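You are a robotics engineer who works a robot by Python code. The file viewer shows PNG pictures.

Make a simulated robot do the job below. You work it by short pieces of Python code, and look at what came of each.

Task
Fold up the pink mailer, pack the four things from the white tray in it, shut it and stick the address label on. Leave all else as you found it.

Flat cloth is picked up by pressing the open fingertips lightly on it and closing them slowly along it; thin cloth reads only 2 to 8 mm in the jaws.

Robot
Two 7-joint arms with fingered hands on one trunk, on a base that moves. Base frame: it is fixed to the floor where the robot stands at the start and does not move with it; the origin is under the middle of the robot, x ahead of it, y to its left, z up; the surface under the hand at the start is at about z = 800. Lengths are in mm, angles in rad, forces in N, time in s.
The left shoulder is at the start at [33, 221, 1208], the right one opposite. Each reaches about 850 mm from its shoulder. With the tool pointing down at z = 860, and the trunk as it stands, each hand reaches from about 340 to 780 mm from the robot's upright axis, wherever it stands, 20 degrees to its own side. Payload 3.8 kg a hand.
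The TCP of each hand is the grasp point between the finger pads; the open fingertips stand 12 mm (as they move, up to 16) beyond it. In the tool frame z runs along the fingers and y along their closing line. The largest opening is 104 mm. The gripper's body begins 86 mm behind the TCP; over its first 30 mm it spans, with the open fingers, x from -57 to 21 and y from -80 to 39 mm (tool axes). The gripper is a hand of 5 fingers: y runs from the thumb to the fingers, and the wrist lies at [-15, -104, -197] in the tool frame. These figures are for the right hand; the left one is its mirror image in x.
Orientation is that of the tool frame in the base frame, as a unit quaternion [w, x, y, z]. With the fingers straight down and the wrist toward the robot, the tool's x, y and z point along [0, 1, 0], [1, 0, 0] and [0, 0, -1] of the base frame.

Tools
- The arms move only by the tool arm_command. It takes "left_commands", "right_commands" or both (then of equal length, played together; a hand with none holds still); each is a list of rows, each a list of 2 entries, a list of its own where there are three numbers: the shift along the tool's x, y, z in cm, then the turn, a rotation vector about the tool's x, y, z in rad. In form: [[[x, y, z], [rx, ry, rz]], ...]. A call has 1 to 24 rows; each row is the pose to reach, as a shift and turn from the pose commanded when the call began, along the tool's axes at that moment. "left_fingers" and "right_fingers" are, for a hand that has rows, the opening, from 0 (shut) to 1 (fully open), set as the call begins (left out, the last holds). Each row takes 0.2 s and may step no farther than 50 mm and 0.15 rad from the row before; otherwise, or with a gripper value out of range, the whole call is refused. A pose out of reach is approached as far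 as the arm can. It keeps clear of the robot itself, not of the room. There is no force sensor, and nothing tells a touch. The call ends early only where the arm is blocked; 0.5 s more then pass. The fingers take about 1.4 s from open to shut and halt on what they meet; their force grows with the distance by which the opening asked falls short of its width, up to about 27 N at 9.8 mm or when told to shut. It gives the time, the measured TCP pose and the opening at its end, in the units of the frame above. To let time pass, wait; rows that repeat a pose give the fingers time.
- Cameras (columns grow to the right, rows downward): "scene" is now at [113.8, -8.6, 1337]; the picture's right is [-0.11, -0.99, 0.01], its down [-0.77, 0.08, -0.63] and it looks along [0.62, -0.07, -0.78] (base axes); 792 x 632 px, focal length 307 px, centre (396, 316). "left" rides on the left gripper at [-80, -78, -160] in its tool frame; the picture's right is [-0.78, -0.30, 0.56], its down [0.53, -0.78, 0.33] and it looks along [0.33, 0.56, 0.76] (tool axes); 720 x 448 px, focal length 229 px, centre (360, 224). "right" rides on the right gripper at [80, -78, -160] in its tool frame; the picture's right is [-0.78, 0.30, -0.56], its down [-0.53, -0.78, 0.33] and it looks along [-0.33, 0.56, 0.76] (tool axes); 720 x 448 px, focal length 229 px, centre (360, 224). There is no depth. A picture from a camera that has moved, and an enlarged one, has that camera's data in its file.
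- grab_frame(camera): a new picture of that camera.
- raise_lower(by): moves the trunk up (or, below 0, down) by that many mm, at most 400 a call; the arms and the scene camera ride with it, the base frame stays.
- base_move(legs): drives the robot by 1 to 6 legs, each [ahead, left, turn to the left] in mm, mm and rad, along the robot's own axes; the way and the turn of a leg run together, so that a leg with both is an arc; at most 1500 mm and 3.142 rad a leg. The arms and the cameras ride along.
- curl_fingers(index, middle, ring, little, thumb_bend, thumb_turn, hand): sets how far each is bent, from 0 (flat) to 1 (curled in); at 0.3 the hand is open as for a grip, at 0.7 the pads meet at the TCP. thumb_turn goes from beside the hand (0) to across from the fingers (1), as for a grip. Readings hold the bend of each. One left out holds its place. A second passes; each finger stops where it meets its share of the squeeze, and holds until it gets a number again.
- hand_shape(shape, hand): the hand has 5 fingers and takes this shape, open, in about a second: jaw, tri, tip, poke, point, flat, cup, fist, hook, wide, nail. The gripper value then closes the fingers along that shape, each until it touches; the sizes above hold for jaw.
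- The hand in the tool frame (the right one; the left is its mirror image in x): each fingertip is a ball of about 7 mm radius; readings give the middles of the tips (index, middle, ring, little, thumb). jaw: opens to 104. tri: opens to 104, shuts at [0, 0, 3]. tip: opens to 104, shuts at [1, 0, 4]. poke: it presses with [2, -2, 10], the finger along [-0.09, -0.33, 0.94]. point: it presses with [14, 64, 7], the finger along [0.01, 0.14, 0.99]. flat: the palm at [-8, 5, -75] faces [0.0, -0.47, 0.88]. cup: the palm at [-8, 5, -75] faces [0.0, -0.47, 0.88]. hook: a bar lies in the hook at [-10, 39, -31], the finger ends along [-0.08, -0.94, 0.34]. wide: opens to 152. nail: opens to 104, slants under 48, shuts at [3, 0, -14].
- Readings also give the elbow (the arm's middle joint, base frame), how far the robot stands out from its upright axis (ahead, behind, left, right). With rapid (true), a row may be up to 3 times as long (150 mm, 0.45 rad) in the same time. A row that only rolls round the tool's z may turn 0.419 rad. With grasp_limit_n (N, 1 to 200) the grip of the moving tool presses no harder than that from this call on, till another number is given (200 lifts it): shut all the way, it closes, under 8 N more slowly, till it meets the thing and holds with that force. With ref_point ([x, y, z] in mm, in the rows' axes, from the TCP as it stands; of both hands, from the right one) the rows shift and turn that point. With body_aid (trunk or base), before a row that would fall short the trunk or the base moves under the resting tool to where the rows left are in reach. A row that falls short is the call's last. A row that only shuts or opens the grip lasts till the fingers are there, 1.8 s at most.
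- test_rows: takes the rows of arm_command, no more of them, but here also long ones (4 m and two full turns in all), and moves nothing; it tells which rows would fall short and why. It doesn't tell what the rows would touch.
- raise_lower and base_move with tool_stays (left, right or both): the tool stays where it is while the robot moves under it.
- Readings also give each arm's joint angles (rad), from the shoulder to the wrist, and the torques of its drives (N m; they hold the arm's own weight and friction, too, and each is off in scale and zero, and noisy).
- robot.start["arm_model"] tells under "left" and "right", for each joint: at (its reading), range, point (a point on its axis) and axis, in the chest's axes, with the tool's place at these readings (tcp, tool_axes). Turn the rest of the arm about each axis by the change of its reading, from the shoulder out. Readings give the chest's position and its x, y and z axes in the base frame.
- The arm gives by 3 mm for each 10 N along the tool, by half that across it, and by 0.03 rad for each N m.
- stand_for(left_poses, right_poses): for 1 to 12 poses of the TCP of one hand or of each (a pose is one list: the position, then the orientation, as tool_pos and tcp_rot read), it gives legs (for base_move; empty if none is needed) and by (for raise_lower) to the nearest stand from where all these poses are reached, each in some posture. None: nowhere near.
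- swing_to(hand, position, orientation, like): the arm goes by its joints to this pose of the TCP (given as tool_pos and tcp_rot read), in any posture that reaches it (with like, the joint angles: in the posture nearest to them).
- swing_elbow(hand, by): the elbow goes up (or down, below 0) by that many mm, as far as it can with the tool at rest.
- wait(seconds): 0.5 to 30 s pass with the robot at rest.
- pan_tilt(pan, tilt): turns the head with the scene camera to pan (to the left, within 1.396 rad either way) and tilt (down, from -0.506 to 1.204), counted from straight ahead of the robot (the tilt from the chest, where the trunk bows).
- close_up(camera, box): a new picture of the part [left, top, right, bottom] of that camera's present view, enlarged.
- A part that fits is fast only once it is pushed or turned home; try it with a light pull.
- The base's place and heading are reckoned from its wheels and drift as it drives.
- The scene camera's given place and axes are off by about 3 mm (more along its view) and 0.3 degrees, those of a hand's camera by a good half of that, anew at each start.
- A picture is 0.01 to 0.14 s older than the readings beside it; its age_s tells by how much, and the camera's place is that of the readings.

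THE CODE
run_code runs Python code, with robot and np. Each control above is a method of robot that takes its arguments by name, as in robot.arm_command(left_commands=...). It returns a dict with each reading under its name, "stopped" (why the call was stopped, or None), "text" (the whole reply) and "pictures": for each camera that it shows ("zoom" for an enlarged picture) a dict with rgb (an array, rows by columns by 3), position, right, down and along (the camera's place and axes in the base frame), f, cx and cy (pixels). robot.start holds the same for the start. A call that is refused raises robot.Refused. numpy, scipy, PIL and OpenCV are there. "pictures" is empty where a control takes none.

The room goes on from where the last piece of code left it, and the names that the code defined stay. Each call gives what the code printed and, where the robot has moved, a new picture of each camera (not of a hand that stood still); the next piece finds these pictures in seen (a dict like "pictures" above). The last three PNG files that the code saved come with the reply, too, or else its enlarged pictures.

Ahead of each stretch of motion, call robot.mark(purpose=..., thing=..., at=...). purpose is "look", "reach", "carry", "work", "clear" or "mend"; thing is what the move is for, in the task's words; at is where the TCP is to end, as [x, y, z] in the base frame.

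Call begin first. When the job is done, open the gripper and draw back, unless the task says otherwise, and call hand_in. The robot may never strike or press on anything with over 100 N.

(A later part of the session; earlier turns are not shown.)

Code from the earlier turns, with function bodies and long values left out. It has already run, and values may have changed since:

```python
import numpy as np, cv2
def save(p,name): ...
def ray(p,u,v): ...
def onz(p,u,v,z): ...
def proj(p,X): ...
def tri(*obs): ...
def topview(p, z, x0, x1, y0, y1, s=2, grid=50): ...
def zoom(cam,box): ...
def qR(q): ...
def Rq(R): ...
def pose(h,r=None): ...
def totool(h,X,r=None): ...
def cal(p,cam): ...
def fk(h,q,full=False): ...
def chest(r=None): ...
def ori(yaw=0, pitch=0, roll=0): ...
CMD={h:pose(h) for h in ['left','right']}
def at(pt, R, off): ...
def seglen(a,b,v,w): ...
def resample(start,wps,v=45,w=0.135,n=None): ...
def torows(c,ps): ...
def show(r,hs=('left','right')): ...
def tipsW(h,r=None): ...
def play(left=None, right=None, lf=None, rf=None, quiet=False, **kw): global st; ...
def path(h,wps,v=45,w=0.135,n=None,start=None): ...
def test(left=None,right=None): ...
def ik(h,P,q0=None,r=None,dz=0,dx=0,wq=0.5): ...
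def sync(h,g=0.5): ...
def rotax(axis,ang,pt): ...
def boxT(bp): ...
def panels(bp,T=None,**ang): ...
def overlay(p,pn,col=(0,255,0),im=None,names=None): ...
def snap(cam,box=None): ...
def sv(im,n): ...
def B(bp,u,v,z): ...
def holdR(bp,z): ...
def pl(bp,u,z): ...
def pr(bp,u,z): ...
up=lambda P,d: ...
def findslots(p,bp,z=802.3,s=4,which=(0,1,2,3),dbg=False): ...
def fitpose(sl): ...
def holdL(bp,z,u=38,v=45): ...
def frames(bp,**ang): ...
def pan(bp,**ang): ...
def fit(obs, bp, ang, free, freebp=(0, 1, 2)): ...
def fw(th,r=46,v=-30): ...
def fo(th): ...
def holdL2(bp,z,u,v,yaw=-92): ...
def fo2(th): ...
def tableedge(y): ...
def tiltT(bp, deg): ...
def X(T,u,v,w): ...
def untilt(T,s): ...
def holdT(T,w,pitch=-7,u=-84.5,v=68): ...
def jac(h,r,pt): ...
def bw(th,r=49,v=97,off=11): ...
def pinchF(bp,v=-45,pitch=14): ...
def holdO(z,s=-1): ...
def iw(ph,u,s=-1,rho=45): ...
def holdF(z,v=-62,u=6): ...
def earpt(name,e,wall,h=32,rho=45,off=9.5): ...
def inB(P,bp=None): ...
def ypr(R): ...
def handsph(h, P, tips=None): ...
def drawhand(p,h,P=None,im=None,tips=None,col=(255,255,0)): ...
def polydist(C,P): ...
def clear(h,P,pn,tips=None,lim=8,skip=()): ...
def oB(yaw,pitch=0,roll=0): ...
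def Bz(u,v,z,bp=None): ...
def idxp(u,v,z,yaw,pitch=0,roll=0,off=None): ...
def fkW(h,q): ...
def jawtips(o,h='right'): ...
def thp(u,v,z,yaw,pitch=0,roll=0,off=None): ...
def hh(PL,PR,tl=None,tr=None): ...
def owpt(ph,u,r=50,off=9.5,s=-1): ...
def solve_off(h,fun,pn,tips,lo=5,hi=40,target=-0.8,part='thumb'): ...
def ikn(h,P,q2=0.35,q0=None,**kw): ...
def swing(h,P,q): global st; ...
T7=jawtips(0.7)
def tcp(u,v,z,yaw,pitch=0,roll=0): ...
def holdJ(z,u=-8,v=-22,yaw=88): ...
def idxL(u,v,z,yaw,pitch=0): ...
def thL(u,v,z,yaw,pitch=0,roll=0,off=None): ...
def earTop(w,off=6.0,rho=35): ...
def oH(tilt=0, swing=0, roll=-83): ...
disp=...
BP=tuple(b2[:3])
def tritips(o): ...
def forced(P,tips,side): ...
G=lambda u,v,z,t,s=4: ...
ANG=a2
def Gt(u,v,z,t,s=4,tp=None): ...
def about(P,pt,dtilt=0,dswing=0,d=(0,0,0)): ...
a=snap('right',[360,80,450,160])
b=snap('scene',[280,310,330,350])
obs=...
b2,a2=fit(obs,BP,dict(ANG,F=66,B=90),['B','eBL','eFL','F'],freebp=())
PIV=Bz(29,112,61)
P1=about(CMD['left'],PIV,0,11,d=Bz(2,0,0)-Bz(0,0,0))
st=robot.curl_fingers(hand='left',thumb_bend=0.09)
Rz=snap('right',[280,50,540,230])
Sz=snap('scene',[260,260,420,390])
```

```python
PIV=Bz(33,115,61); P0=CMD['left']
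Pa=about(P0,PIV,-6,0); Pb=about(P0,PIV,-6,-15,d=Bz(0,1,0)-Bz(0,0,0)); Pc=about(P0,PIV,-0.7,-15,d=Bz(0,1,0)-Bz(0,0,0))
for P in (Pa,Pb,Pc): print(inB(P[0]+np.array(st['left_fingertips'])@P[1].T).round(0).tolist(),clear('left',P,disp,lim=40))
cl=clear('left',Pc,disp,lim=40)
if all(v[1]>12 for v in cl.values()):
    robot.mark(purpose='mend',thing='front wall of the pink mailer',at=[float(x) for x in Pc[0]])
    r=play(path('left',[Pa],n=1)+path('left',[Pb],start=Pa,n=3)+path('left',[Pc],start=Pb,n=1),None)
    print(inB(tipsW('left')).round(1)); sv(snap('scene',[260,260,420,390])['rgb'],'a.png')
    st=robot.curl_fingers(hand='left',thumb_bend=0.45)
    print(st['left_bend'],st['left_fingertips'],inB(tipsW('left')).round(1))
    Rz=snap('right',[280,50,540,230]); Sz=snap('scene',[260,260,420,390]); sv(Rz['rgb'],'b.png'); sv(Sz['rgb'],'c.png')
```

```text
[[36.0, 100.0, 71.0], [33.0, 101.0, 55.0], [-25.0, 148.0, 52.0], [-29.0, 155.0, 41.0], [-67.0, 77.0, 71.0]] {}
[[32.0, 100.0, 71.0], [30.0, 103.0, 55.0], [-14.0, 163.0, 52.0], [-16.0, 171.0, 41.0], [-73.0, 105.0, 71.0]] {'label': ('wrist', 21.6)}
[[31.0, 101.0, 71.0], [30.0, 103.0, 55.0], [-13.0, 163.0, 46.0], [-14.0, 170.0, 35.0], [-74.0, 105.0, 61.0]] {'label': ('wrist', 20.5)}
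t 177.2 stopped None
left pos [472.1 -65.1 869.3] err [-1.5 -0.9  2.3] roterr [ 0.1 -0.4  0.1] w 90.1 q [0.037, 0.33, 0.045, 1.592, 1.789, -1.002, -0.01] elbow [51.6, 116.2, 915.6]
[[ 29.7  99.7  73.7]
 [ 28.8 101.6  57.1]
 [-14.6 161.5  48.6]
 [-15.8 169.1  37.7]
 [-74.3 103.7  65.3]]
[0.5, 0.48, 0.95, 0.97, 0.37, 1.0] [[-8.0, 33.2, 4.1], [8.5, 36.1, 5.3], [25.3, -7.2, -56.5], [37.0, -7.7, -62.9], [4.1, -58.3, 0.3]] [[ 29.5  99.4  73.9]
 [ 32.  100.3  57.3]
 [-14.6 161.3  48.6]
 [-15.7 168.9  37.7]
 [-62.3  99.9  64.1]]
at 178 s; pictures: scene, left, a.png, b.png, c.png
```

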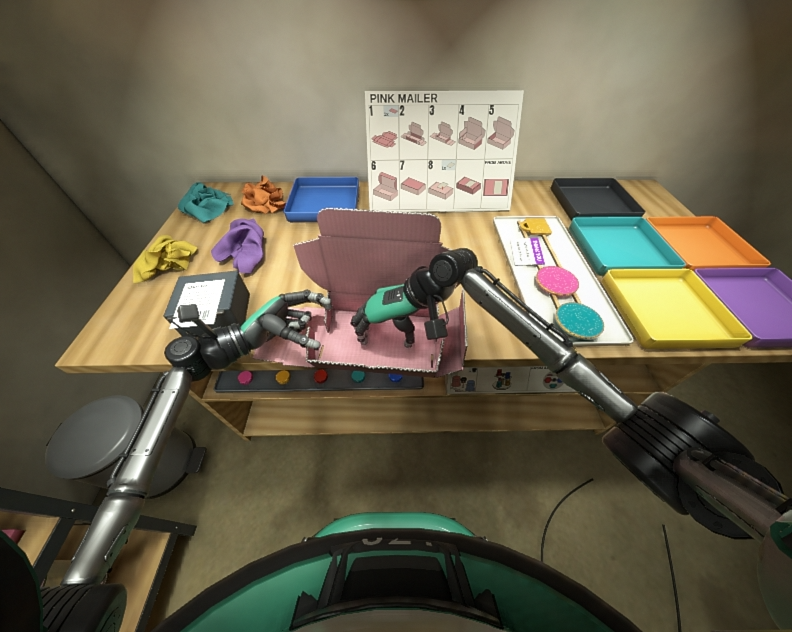

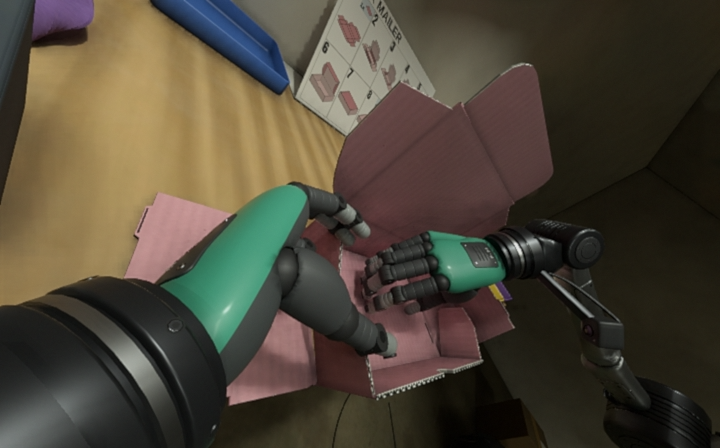

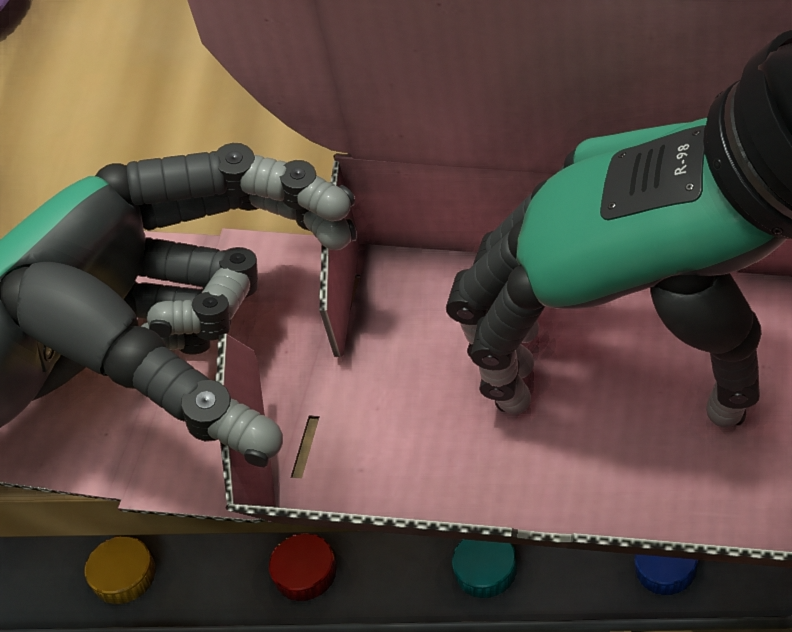

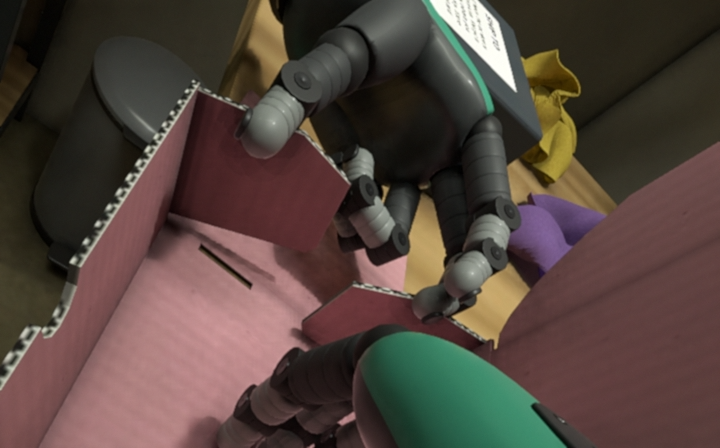

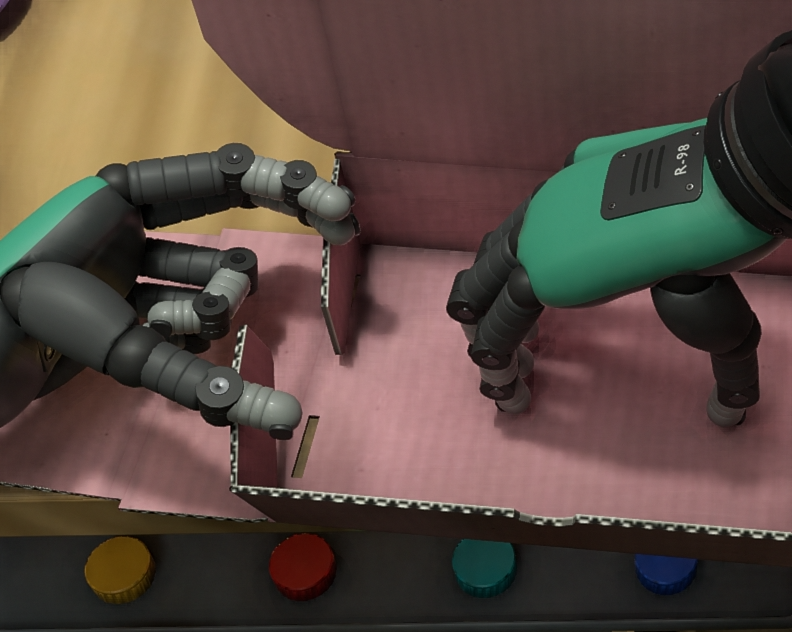

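```python
robot.mark(purpose='work',thing='front wall of the pink mailer',at=[float(x) for x in CMD['left'][0]])
st=robot.curl_fingers(hand='left',thumb_bend=0.52)
print(st['left_bend'],st['left_fingertips'],inB(tipsW('left')).round(1))
Rz=snap('right',[280,50,540,230]); Sz=snap('scene',[260,260,420,390]); sv(Rz['rgb'],'b.png'); sv(Sz['rgb'],'c.png')
```

```text
[0.5, 0.44, 0.95, 0.97, 0.4, 1.0] [[-8.0, 33.2, 4.1], [8.7, 39.9, 5.3], [25.3, -7.2, -56.5], [37.0, -7.7, -62.9], [3.2, -47.9, 1.2]] [[ 28.3 100.7  75. ]
 [ 34.8 101.8  58.2]
 [-15.6 162.6  49.5]
 [-16.6 170.3  38.6]
 [-53.  100.8  65.4]]
at 179 s; pictures: scene, left, b.png, c.png
```

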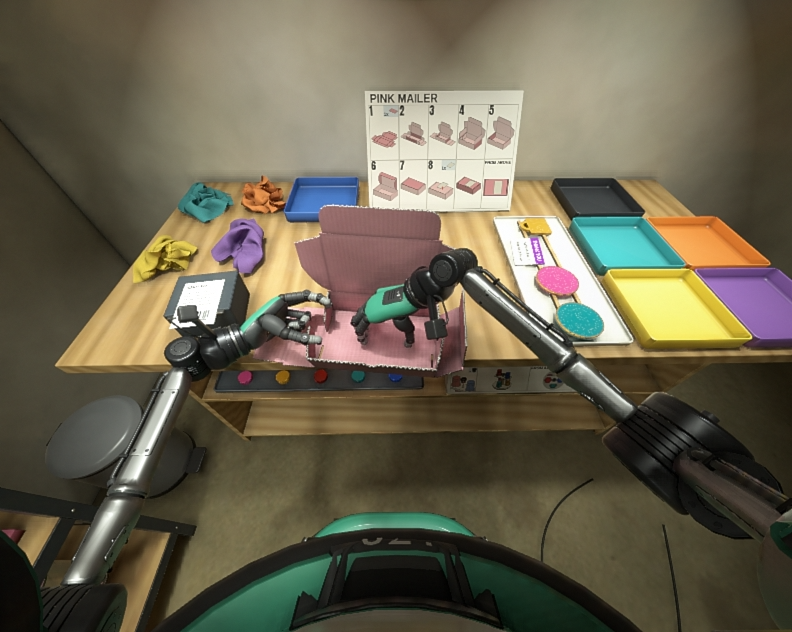

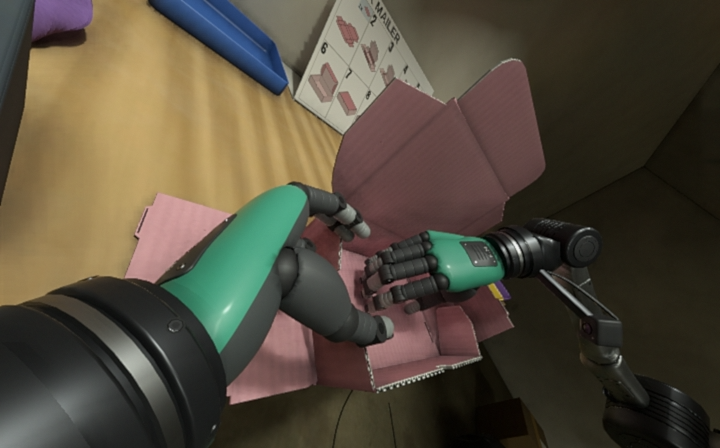

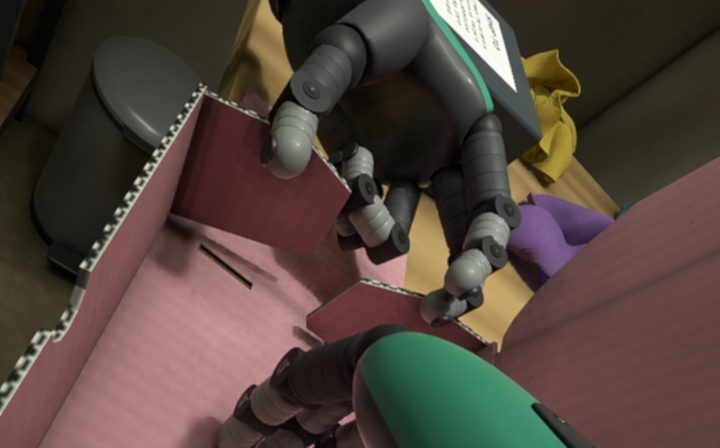

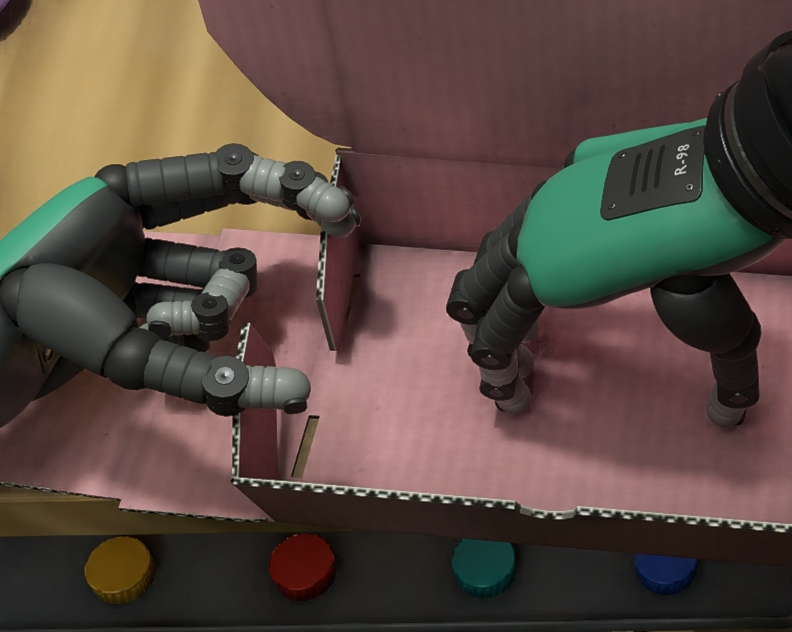

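```python
PIV=Bz(36,113,61); P0=CMD['left']
Pc=about(P0,PIV,5,0,d=Bz(6,-2,-2)-Bz(0,0,0))
cl=clear('left',Pc,disp,lim=40); print(inB(Pc[0]+np.array(st['left_fingertips'])@Pc[1].T).round(0).tolist(),cl)
if all(v[1]>10 for v in cl.values()):
    robot.mark(purpose='work',thing='front wall of the pink mailer',at=[float(x) for x in Pc[0]])
    r=play(path('left',[Pc],n=3),None)
    print(st['left_bend'],st['left_fingertips'],inB(tipsW('left')).round(1))
    Rz=snap('right',[280,50,540,230]); Sz=snap('scene',[260,260,420,390]); sv(Rz['rgb'],'b.png'); sv(Sz['rgb'],'c.png')
```

```text
[[36.0, 99.0, 69.0], [44.0, 100.0, 52.0], [-6.0, 161.0, 40.0], [-6.0, 168.0, 29.0], [-44.0, 99.0, 53.0]] {'top': ('wrist', 38.6), 'label': ('wrist', 19.2), 'side': ('wrist', 37.9), 'front': ('wrist', 37.9)}
t 180.5 stopped None
left pos [477.4 -66.5 867.5] err [-1.8  0.2  5.9] roterr [ 0.2 -1.  -0.1] w 65.0 q [0.066, 0.284, 0.063, 1.531, 1.833, -1.03, -0.157] elbow [60.5, 107.1, 911.4]
[0.5, 0.41, 0.95, 0.97, 0.39, 0.98] [[-8.0, 33.2, 4.1], [7.6, 43.8, 5.2], [25.3, -7.2, -56.5], [37.0, -7.7, -62.9], [-0.6, -47.0, 1.6]] [[ 34.3  98.7  75.1]
 [ 46.  100.   60.3]
 [ -7.2 160.7  46.1]
 [ -7.3 168.4  35.2]
 [-45.2  98.   62.1]]
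at 180 s; pictures: scene, left, b.png, c.png
```

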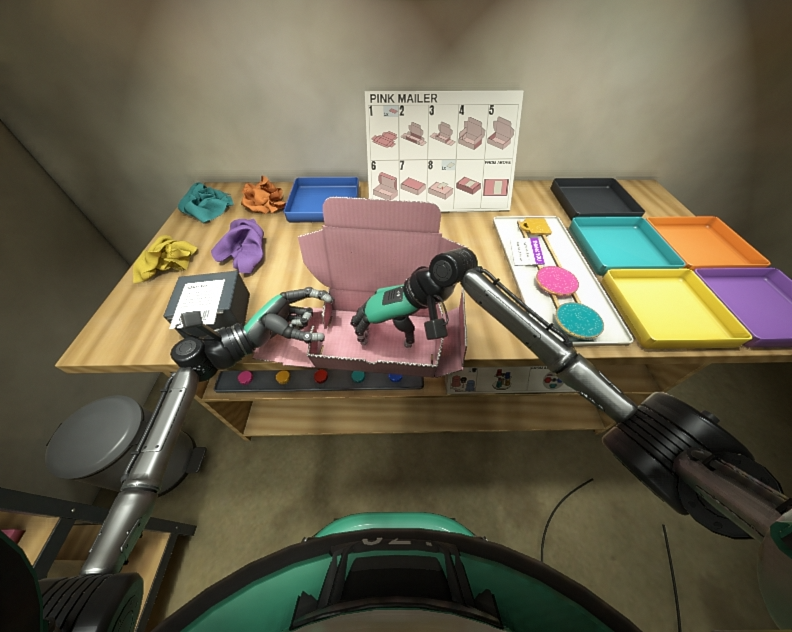

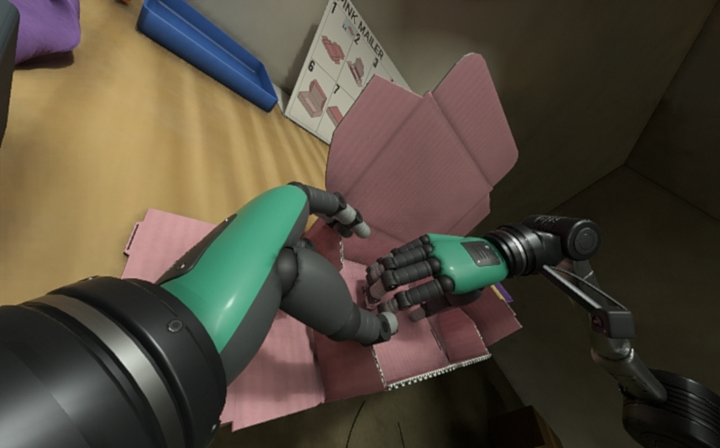

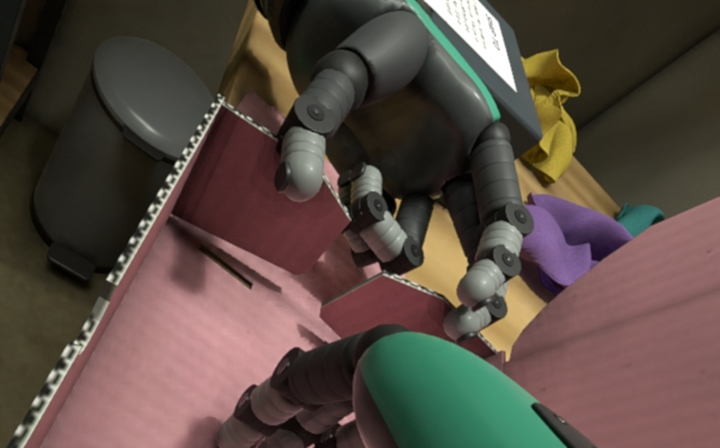

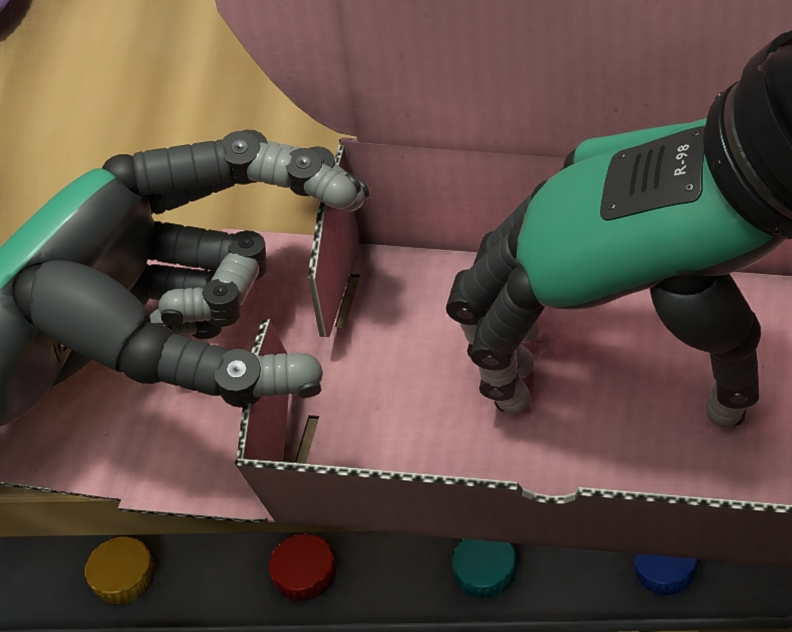

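```python
robot.mark(purpose='work',thing='front and back walls of the pink mailer',at=[float(x) for x in CMD['left'][0]])
st=robot.curl_fingers(hand='left',middle=0.53,thumb_bend=0.5)
print(st['left_bend'],st['left_fingertips'],inB(tipsW('left')).round(1)); show(st)
Rz=snap('right',[280,50,540,230]); Sz=snap('scene',[260,260,420,390]); S2=snap('scene',[380,240,540,400]); Lp=snap('left'); Rp=snap('right'); sv(Rz['rgb'],'b.png'); sv(Sz['rgb'],'c.png'); sv(S2['rgb'],'a.png')
```

```text
[0.5, 0.41, 0.95, 0.97, 0.44, 0.99] [[-8.0, 33.2, 4.1], [6.2, 44.8, 3.6], [25.3, -7.2, -56.5], [37.0, -7.7, -62.9], [-1.1, -41.1, 2.6]] [[ 35.4  99.3  74.4]
 [ 48.  102.1  61.4]
 [ -6.1 161.2  45. ]
 [ -6.1 168.9  34.1]
 [-38.1  97.6  61.6]]
t 181.5 stopped None
left pos [478.6 -66.1 866.5] err [-0.6  0.6  4.9] roterr [ 0.2 -1.5  0.1] w 59.8 q [0.066, 0.281, 0.065, 1.524, 1.836, -1.033, -0.171] elbow [58.6, 101.9, 911.2]
right pos [ 457.5 -182.   813.2] err [0.2 1.  7.9] roterr [-0.3 -0.4 -0.2] w 69.7 q [0.677, 0.346, -0.792, 1.583, 1.056, -1.25, -0.703] elbow [209.0, -499.9, 969.1]
at 182 s; pictures: scene, left, b.png, c.png, a.png
```

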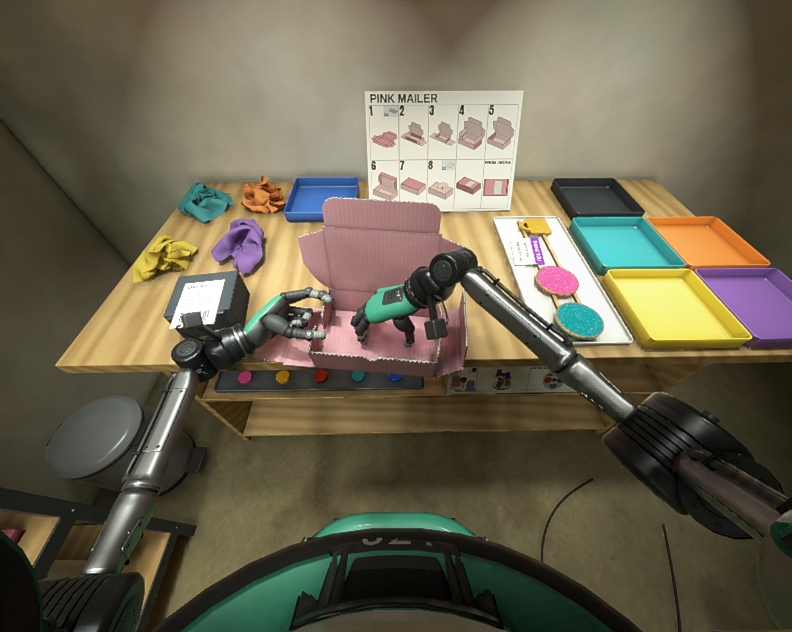

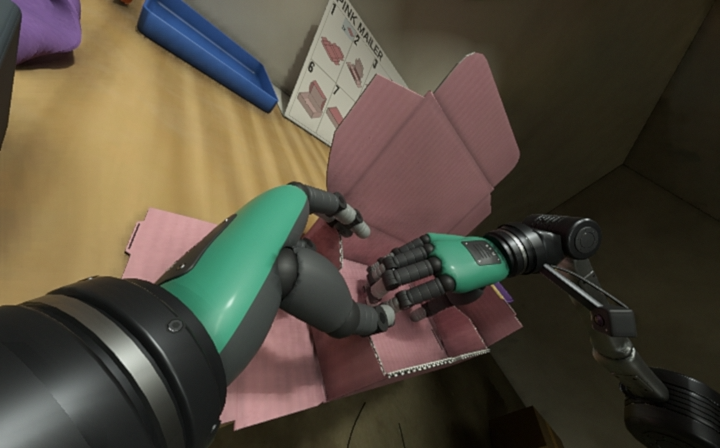

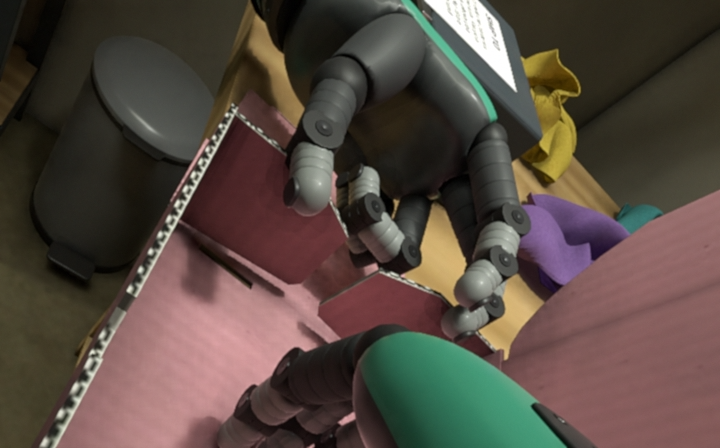

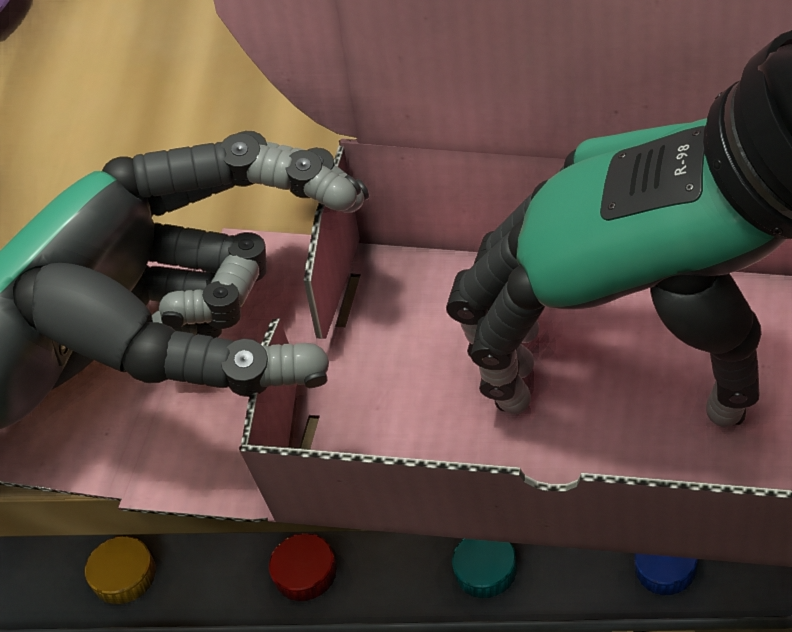

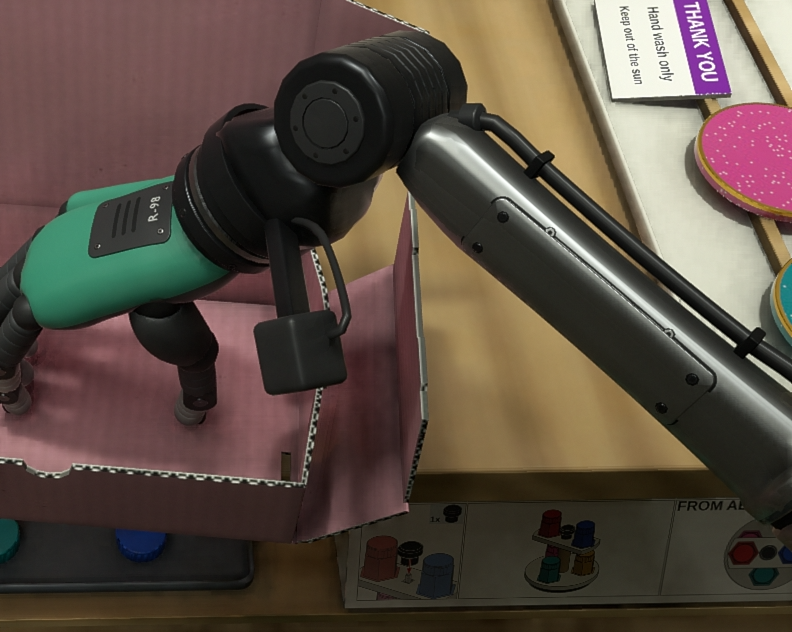

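```python
obs=[(Sz,243,446,'F',-130.5,112.5),(Sz,273,520,'F',-71,112.5,-1.5),(S2,303,485,'F',-130.5,-112.5),(S2,298,543,'F',-71,-112.5,-1.5),(Rz,233,105,'F',-130.5,112.5),(Sz,349,300,'floor',37.6,109.5),(Rp,254,389,'floor',-37.6,-109.5),(Rp,356,415,'floor',37.6,-109.5),
     (Sz,341,143,'eBL',128,112.5),(Rz,381,272,'eBL',113,179),(Sz,307,279,'eBL',113,179),(Sz,274,320,'eFL',-113,179),(Rz,348,237,'eFL',-113,179),
     (S2,409,505,'oR',-72.5,-175.5),(S2,393,266,'oR',72.5,-175.5),(S2,424,421,'iR',-66,-238.5),(S2,409,197,'iR',66,-238.5),(S2,321,390,'eFR',-113,-179)]
b2,a2=fit(obs,BP,dict(ANG,F=87,B=80,eBL=88,eFL=90),['B','eBL','eFL','F','oR','tR','eFR'])
sv(overlay(S2,pan(b2,**a2)),'a.png'); sv(overlay(Lp,pan(b2,**a2)),'b.png')
```

```text
bp [ 464.8 -167.8   -5.7  802.3    0.     0. ] {'B': 82.8, 'eBL': 91.6, 'eFL': 82.9, 'F': 87.2, 'oR': 43.8, 'tR': 49.7, 'eFR': 82.9} res [1.4 2.  1.4 4.  4.4 1.6 3.3 2.  1.3 2.8 0.7 0.4 2.3 4.5 1.7 1.3 4.  4.3]
at 182 s; pictures: a.png, b.png
```

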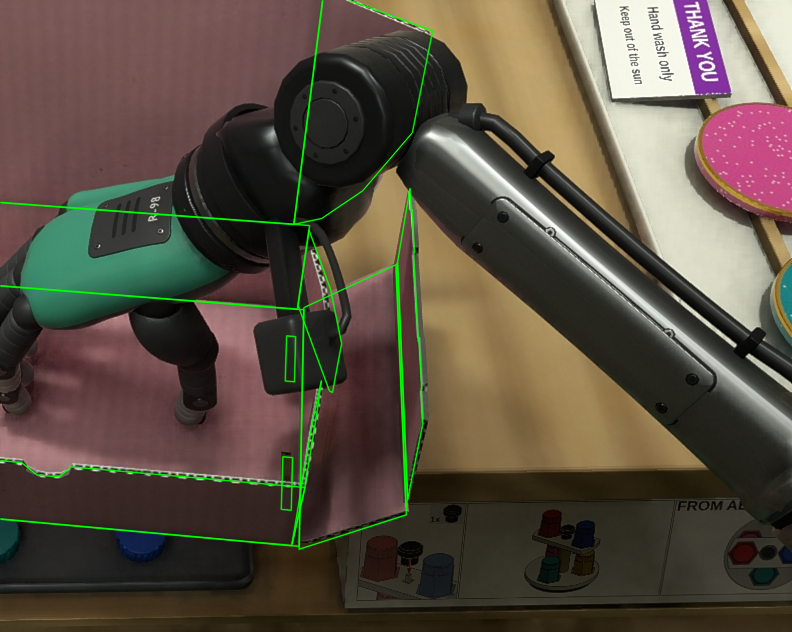

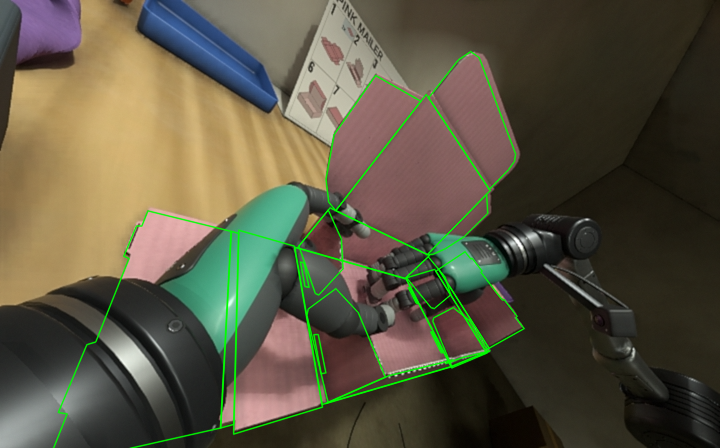

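```python
BP=(465.8,-167.8,-5.5); ANG=dict(a2,lid=0)
T42=jawtips(0.42)
def fR(v,z,p,u=-4,yaw=90,tp=None): return at(Bz(u,v,z),oB(yaw,p),(T42 if tp is None else tp)[1])
wp=[up(CMD['right'],40),tcp(-12,-40,125,88,4),fR(-120,135,14),fR(-182,128,24),fR(-184,78,25)]
ra=path('right',wp,v=42); print(len(ra))
for P in ra: print(inB(P[0]+T42[[1,4]]@P[1].T).round(0).tolist(),clear('right',P,pan(BP,**ANG),T7 if P is ra[0] else T42,lim=12),hh(pose('left'),P,None,T42))
la=path('left',[(CMD['left'][0]+Bz(-2.5,0,0)-Bz(0,0,0),CMD['left'][1])],n=1)
test(la*len(ra),ra)
q=None
for P in ra+[fR(-72,72,25),fR(-66,40,5)]:
    q,e,pts=ik('right',P,q); print(q.round(2),round(e,1),pts[3].round(0))
```

```text
9
[[5.0, 12.0, 38.0], [-8.0, -46.0, 39.0]] {} ('indexT', 'middle', 55.0)
[[3.0, 2.0, 76.0], [-10.0, -56.0, 75.0]] {} ('indexT', 'middle', 72.7)
[[1.0, -9.0, 114.0], [-12.0, -67.0, 111.0]] {} ('indexT', 'middle', 98.6)
[[-1.0, -40.0, 126.0], [-14.0, -98.0, 121.0]] {} ('indexT', 'middle', 132.4)
[[-2.0, -78.0, 130.0], [-14.0, -136.0, 121.0]] {} ('indexT', 'middle', 169.4)
[[-4.0, -117.0, 135.0], [-15.0, -174.0, 122.0]] {} ('indexT', 'middle', 207.5)
[[-4.0, -155.0, 131.0], [-15.0, -211.0, 113.0]] {} ('indexT', 'middle', 244.2)
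[[-4.0, -182.0, 116.0], [-15.0, -237.0, 93.0]] {} ('indexT', 'middle', 268.1)
[[-4.0, -184.0, 78.0], [-15.0, -238.0, 54.0]] {'iR': ('middle', 10.6)} ('thumbT', 'middle', 262.5)
every row is in reach
left fingertips at the last pose, as now bent (base frame): [[508.0, -73.0, 871.0], [521.0, -72.0, 857.0], [472.0, -8.0, 842.0], [472.0, 0.0, 831.0], [435.0, -68.0, 859.0]]
right fingertips at the last pose, as now bent (base frame): [[428.0, -338.0, 885.0], [445.0, -338.0, 887.0], [461.0, -340.0, 890.0], [477.0, -346.0, 904.0], [428.0, -417.0, 851.0]]
[ 0.7   0.36 -0.77  1.63  1.08 -1.31 -0.66] 0.0 [ 214. -504.  976.]
[ 0.72  0.39 -0.73  1.72  1.13 -1.36 -0.63] 0.0 [ 217. -516.  983.]
[ 0.74  0.43 -0.68  1.79  1.18 -1.42 -0.59] 0.0 [ 220. -525.  990.]
[ 0.69  0.51 -0.59  1.84  1.28 -1.42 -0.65] 0.0 [ 204. -549.  990.]
[ 0.6   0.59 -0.48  1.88  1.39 -1.41 -0.75] 0.0 [ 180. -573.  989.]
[ 0.51  0.66 -0.36  1.88  1.51 -1.41 -0.87] 0.0 [ 158. -593.  989.]
[ 0.39  0.7  -0.21  1.84  1.65 -1.42 -1.03] 0.0 [ 130. -605.  985.]
[ 0.3   0.7  -0.12  1.77  1.74 -1.43 -1.17] 0.0 [ 111. -607.  979.]
[ 0.26  0.67 -0.14  1.7   1.73 -1.41 -1.28] 0.0 [ 104. -600.  971.]
[ 0.36  0.49 -0.34  1.73  1.52 -1.28 -1.12] 0.0 [ 132. -551.  949.]
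[ 0.51  0.48 -0.52  1.76  1.2  -1.38 -0.87] 0.0 [ 166. -543.  961.]
at 182 s; pictures: scene
```

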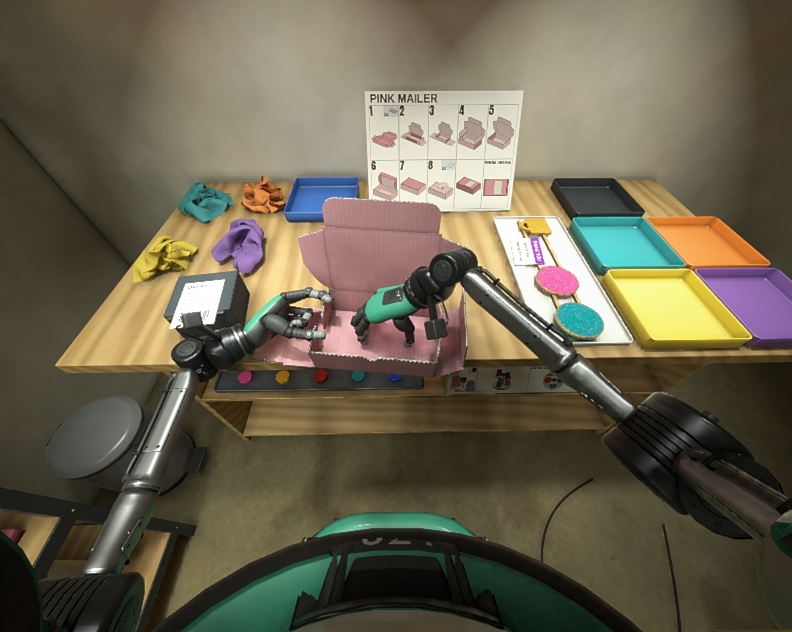

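```python
robot.mark(purpose='reach',thing='right inner wall of the pink mailer',at=[float(x) for x in fR(-184,78,25)[0]])
r=play(la*2,[CMD['right'],up(CMD['right'],42)])
wp=[tcp(-12,-40,128,88,4),fR(-120,142,14),fR(-182,134,24),fR(-184,78,25)]
r=play(None,path('right',wp,v=44),rf=0.42)
print(st['left_bend'],inB(tipsW('left')).round(1),st['right_fingertips'])
Sz=snap('scene',[280,220,540,420]); Lz=snap('left',[330,230,570,420]); Rp=snap('right'); sv(Sz['rgb'],'a.png'); sv(Lz['rgb'],'b.png'); sv(overlay(Sz,pan(BP,**ANG)),'c.png')
```

```text
t 183.2 stopped None
left pos [477.8 -64.6 865.6] err [1.1 1.9 4. ] roterr [ 0.2 -1.5  0.1] w 59.9 q [0.059, 0.281, 0.066, 1.531, 1.838, -1.033, -0.173] elbow [54.4, 104.1, 911.3]
right pos [ 457.9 -181.5  846.8] err [ 0.6  1.5 -0.5] roterr [-0.2  0.1 -0.1] w 75.2 q [0.714, 0.353, -0.771, 1.641, 1.079, -1.316, -0.649] elbow [218.1, -503.2, 975.8]
t 185.2 stopped None
right pos [ 431.7 -376.8  872.4] err [1.1 0.4 0.7] roterr [ 0.2 -0.2 -0.2] w 43.9 q [0.265, 0.702, -0.164, 1.702, 1.758, -1.374, -1.279] elbow [104.6, -605.7, 972.8]
[0.5, 0.39, 0.95, 0.97, 0.44, 0.98] [[ 34.5 100.3  73.6]
 [ 49.  103.5  59.6]
 [ -7.1 162.1  44.2]
 [ -7.2 169.8  33.3]
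 [-39.3  97.9  61.8]] [[5.4, 29.2, 3.9], [-10.5, 30.1, 3.5], [-26.5, 29.4, 0.5], [-41.2, 31.4, -12.3], [0.2, -29.1, 3.3]]
at 185 s; pictures: scene, right, a.png, b.png, c.png
```

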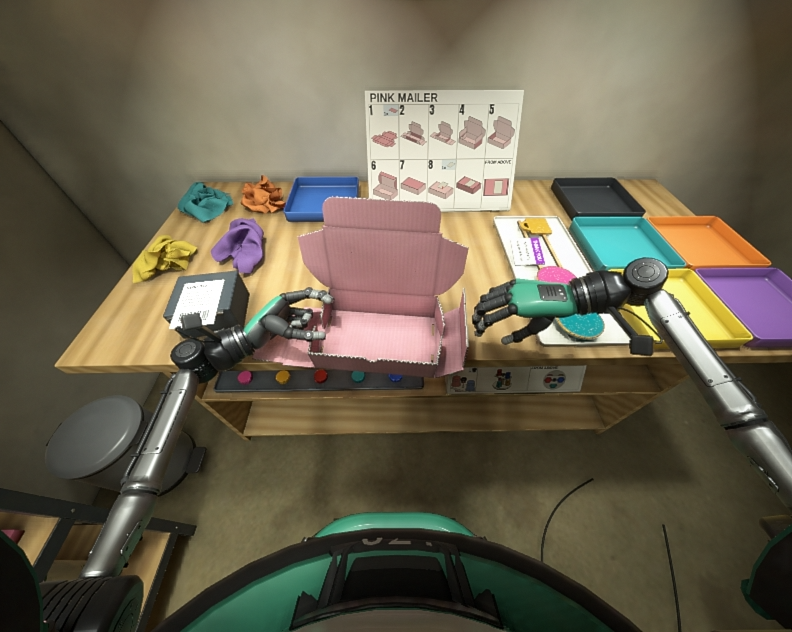

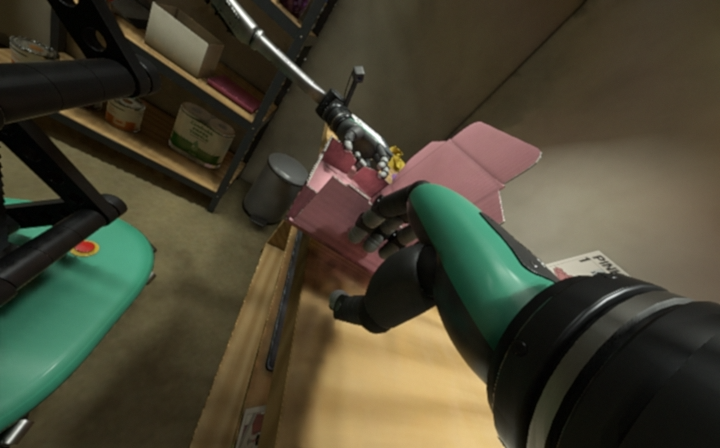

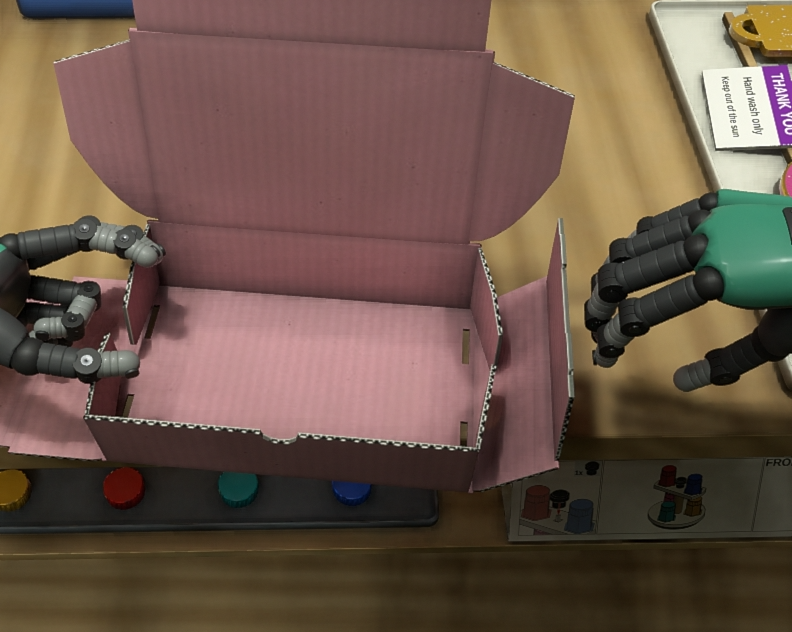

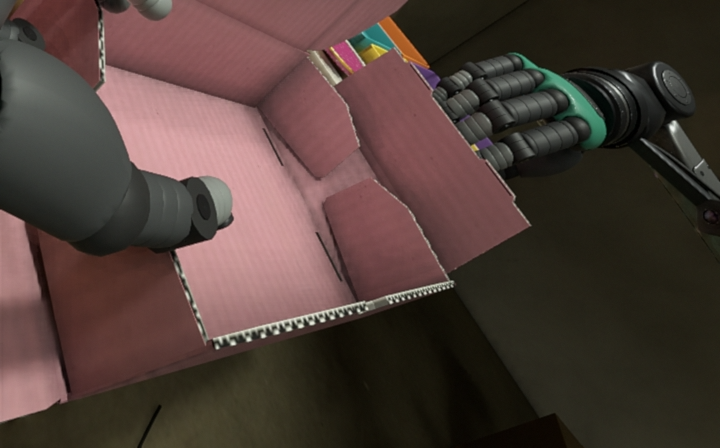

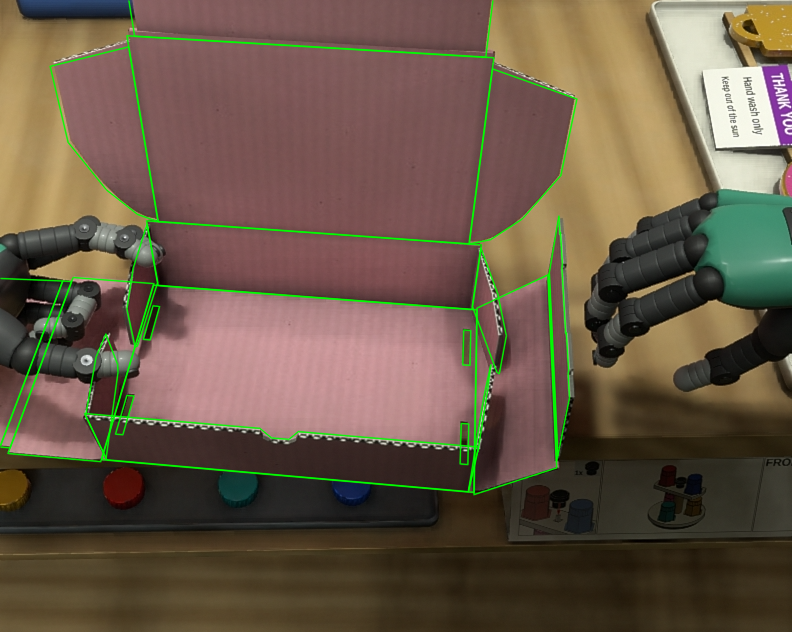

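```python
wp=[fR(-165,76,25),fR(-120,77,26),fR(-92,76,28),fR(-71,72,27)]
ra=path('right',wp,v=16); print(len(ra))
for P in wp: print(inB(P[0]+T42[[1,4]]@P[1].T).round(0).tolist(),clear('right',P,pan(BP,**dict(ANG,oR=90,tR=82)),T42,lim=6))
robot.mark(purpose='work',thing='right inner wall of the pink mailer',at=[float(x) for x in ra[-1][0]])
r=play(None,ra)
print(st['left_bend'],inB(tipsW('right')).round(1))
Sz=snap('scene',[280,220,540,420]); Lz=snap('left',[380,260,540,390]); Rz=snap('right',[220,130,440,340]); sv(Sz['rgb'],'a.png'); sv(Lz['rgb'],'b.png'); sv(Rz['rgb'],'c.png')
```

```text
8
[[-4.0, -165.0, 76.0], [-15.0, -219.0, 52.0]] {}
[[-4.0, -120.0, 77.0], [-15.0, -173.0, 53.0]] {}
[[-4.0, -92.0, 76.0], [-15.0, -144.0, 50.0]] {'iR': ('middleT', 4.6)}
[[-4.0, -71.0, 72.0], [-15.0, -124.0, 47.0]] {'eFR': ('thumbT', -4.6), 'oR': ('thumbT', -0.8), 'tR': ('thumb', 4.3), 'iR': ('middleT', -2.3)}
t 187.2 stopped None
right pos [ 444.  -264.3  866.4] err [2.6 0.1 1.6] roterr [-0.2 -0.1  0.1] w 44.9 q [0.367, 0.524, -0.361, 1.723, 1.581, -1.241, -1.147] elbow [133.5, -559.2, 949.4]
[0.5, 0.39, 0.95, 0.97, 0.44, 0.98] [[ -17.9  -70.3   73.8]
 [  -2.   -69.7   74.6]
 [  14.   -71.7   77. ]
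 [  28.7  -75.6   89.3]
 [ -12.  -124.2   47.4]]
at 187 s; pictures: scene, right, a.png, b.png, c.png
```

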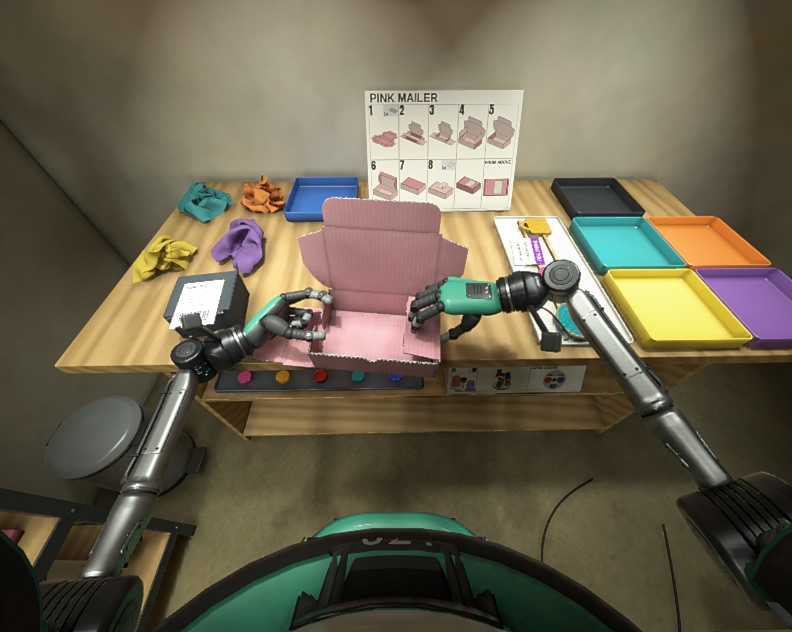

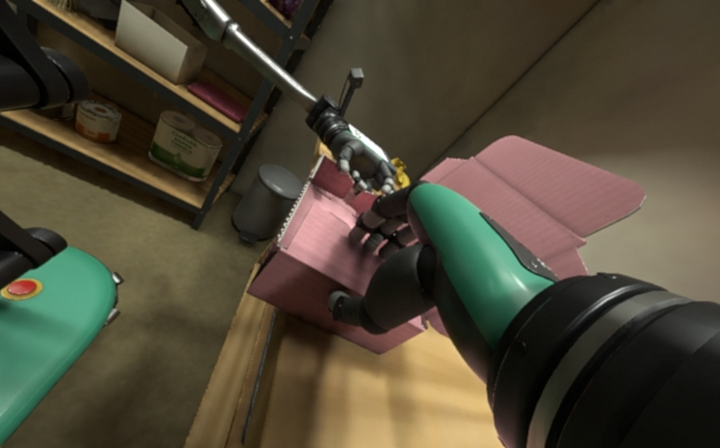

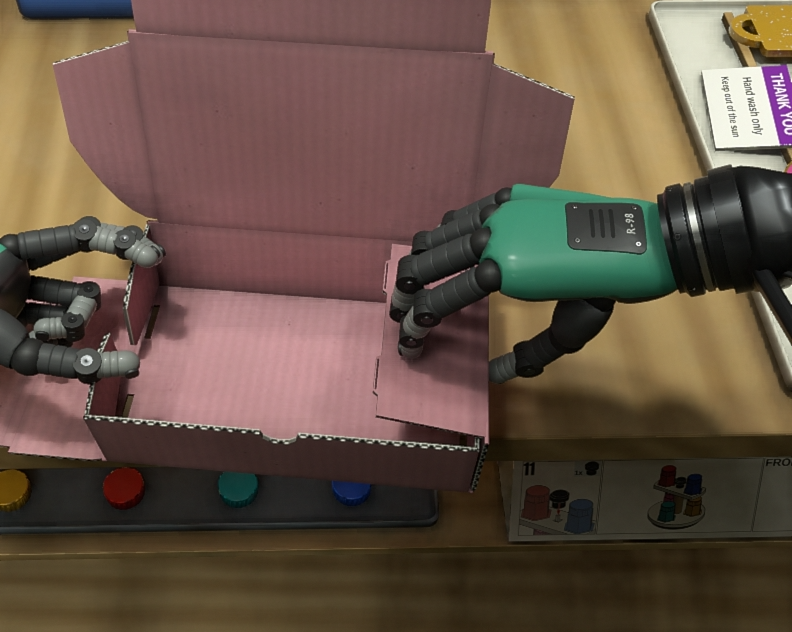

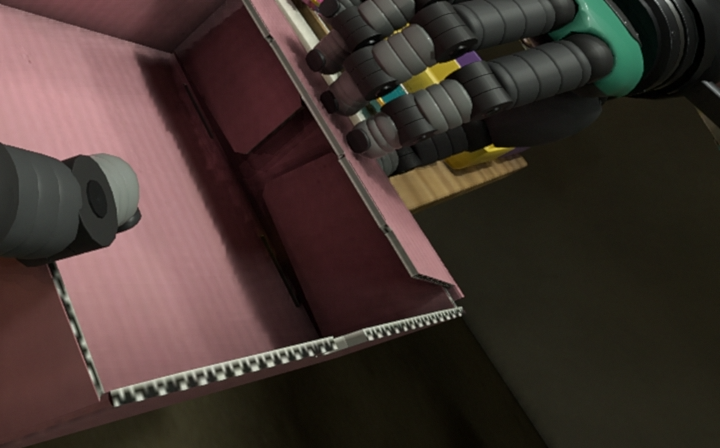

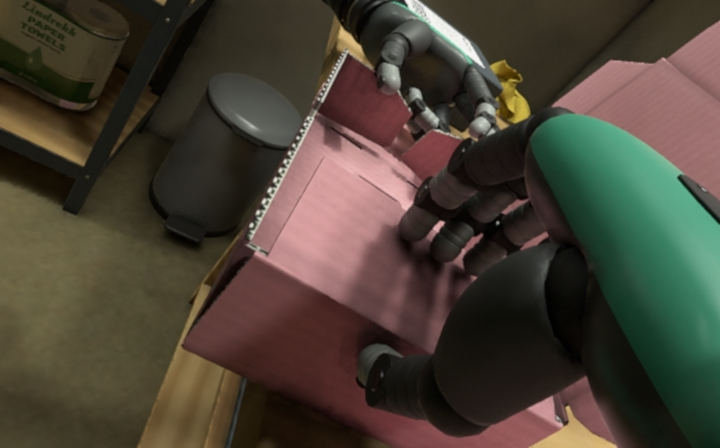

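```python
wp=[fR(-69,63,21,u=-5),fR(-68,52,14,u=-5),fR(-68,41,7,u=-5)]
ra=path('right',wp,v=9,w=0.08); print(len(ra),[inB(P[0]+T42[4]@P[1].T).round(0).tolist() for P in wp])
robot.mark(purpose='work',thing='right inner wall of the pink mailer',at=[float(x) for x in ra[-1][0]])
r=play(None,ra); print(r['text'][-400:])
print(st['left_bend'],inB(tipsW('right')).round(1))
Sz=snap('scene',[380,270,480,390]); Lz=snap('left',[380,260,540,390]); Rz=snap('right',[220,130,440,340]); sv(Sz['rgb'],'a.png'); sv(Lz['rgb'],'b.png'); sv(Rz['rgb'],'c.png')
```

```text
5 [[[-16.0, -124.0, 43.0]], [[-16.0, -125.0, 39.0]], [[-16.0, -126.0, 35.0]]]
t 188.7 stopped None
right pos [ 441.9 -263.   845.9] err [ 1.3 -0.1  2.1] roterr [-0.1 -0.1 -0. ] w 43.9 q [0.52, 0.541, -0.56, 1.768, 1.271, -1.318, -0.871] elbow [165.9, -558.7, 966.9]
68, -0.01, -0.02]
right_elbow: [165.9, -558.7, 966.9]
right joints allow a turn about the tool's z of: [2.618, -2.618]
trunk travel left (down, up): [-267.0, 189.0]
robot x, y, heading: [2.6, -202.1, 0.0]
stands out: [550.0, 316.0, 388.0, 436.0]
chest position: [-3.9, -201.3, 1195.6]
chest axes: [[0.9956, 0.0013, -0.0936], [-0.0013, 1.0, 0.0001], [0.0936, 0.0, 0.9956]]
head pan, tilt: [0.0, 0.799]
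[0.5, 0.41, 0.95, 0.97, 0.44, 0.98] [[ -20.1  -67.6   43.2]
 [  -3.3  -67.7   43.5]
 [  11.8  -67.8   46.7]
 [  26.5  -67.4   59.7]
 [ -14.3 -127.1   36.9]]
at 189 s; pictures: scene, right, a.png, b.png, c.png
```

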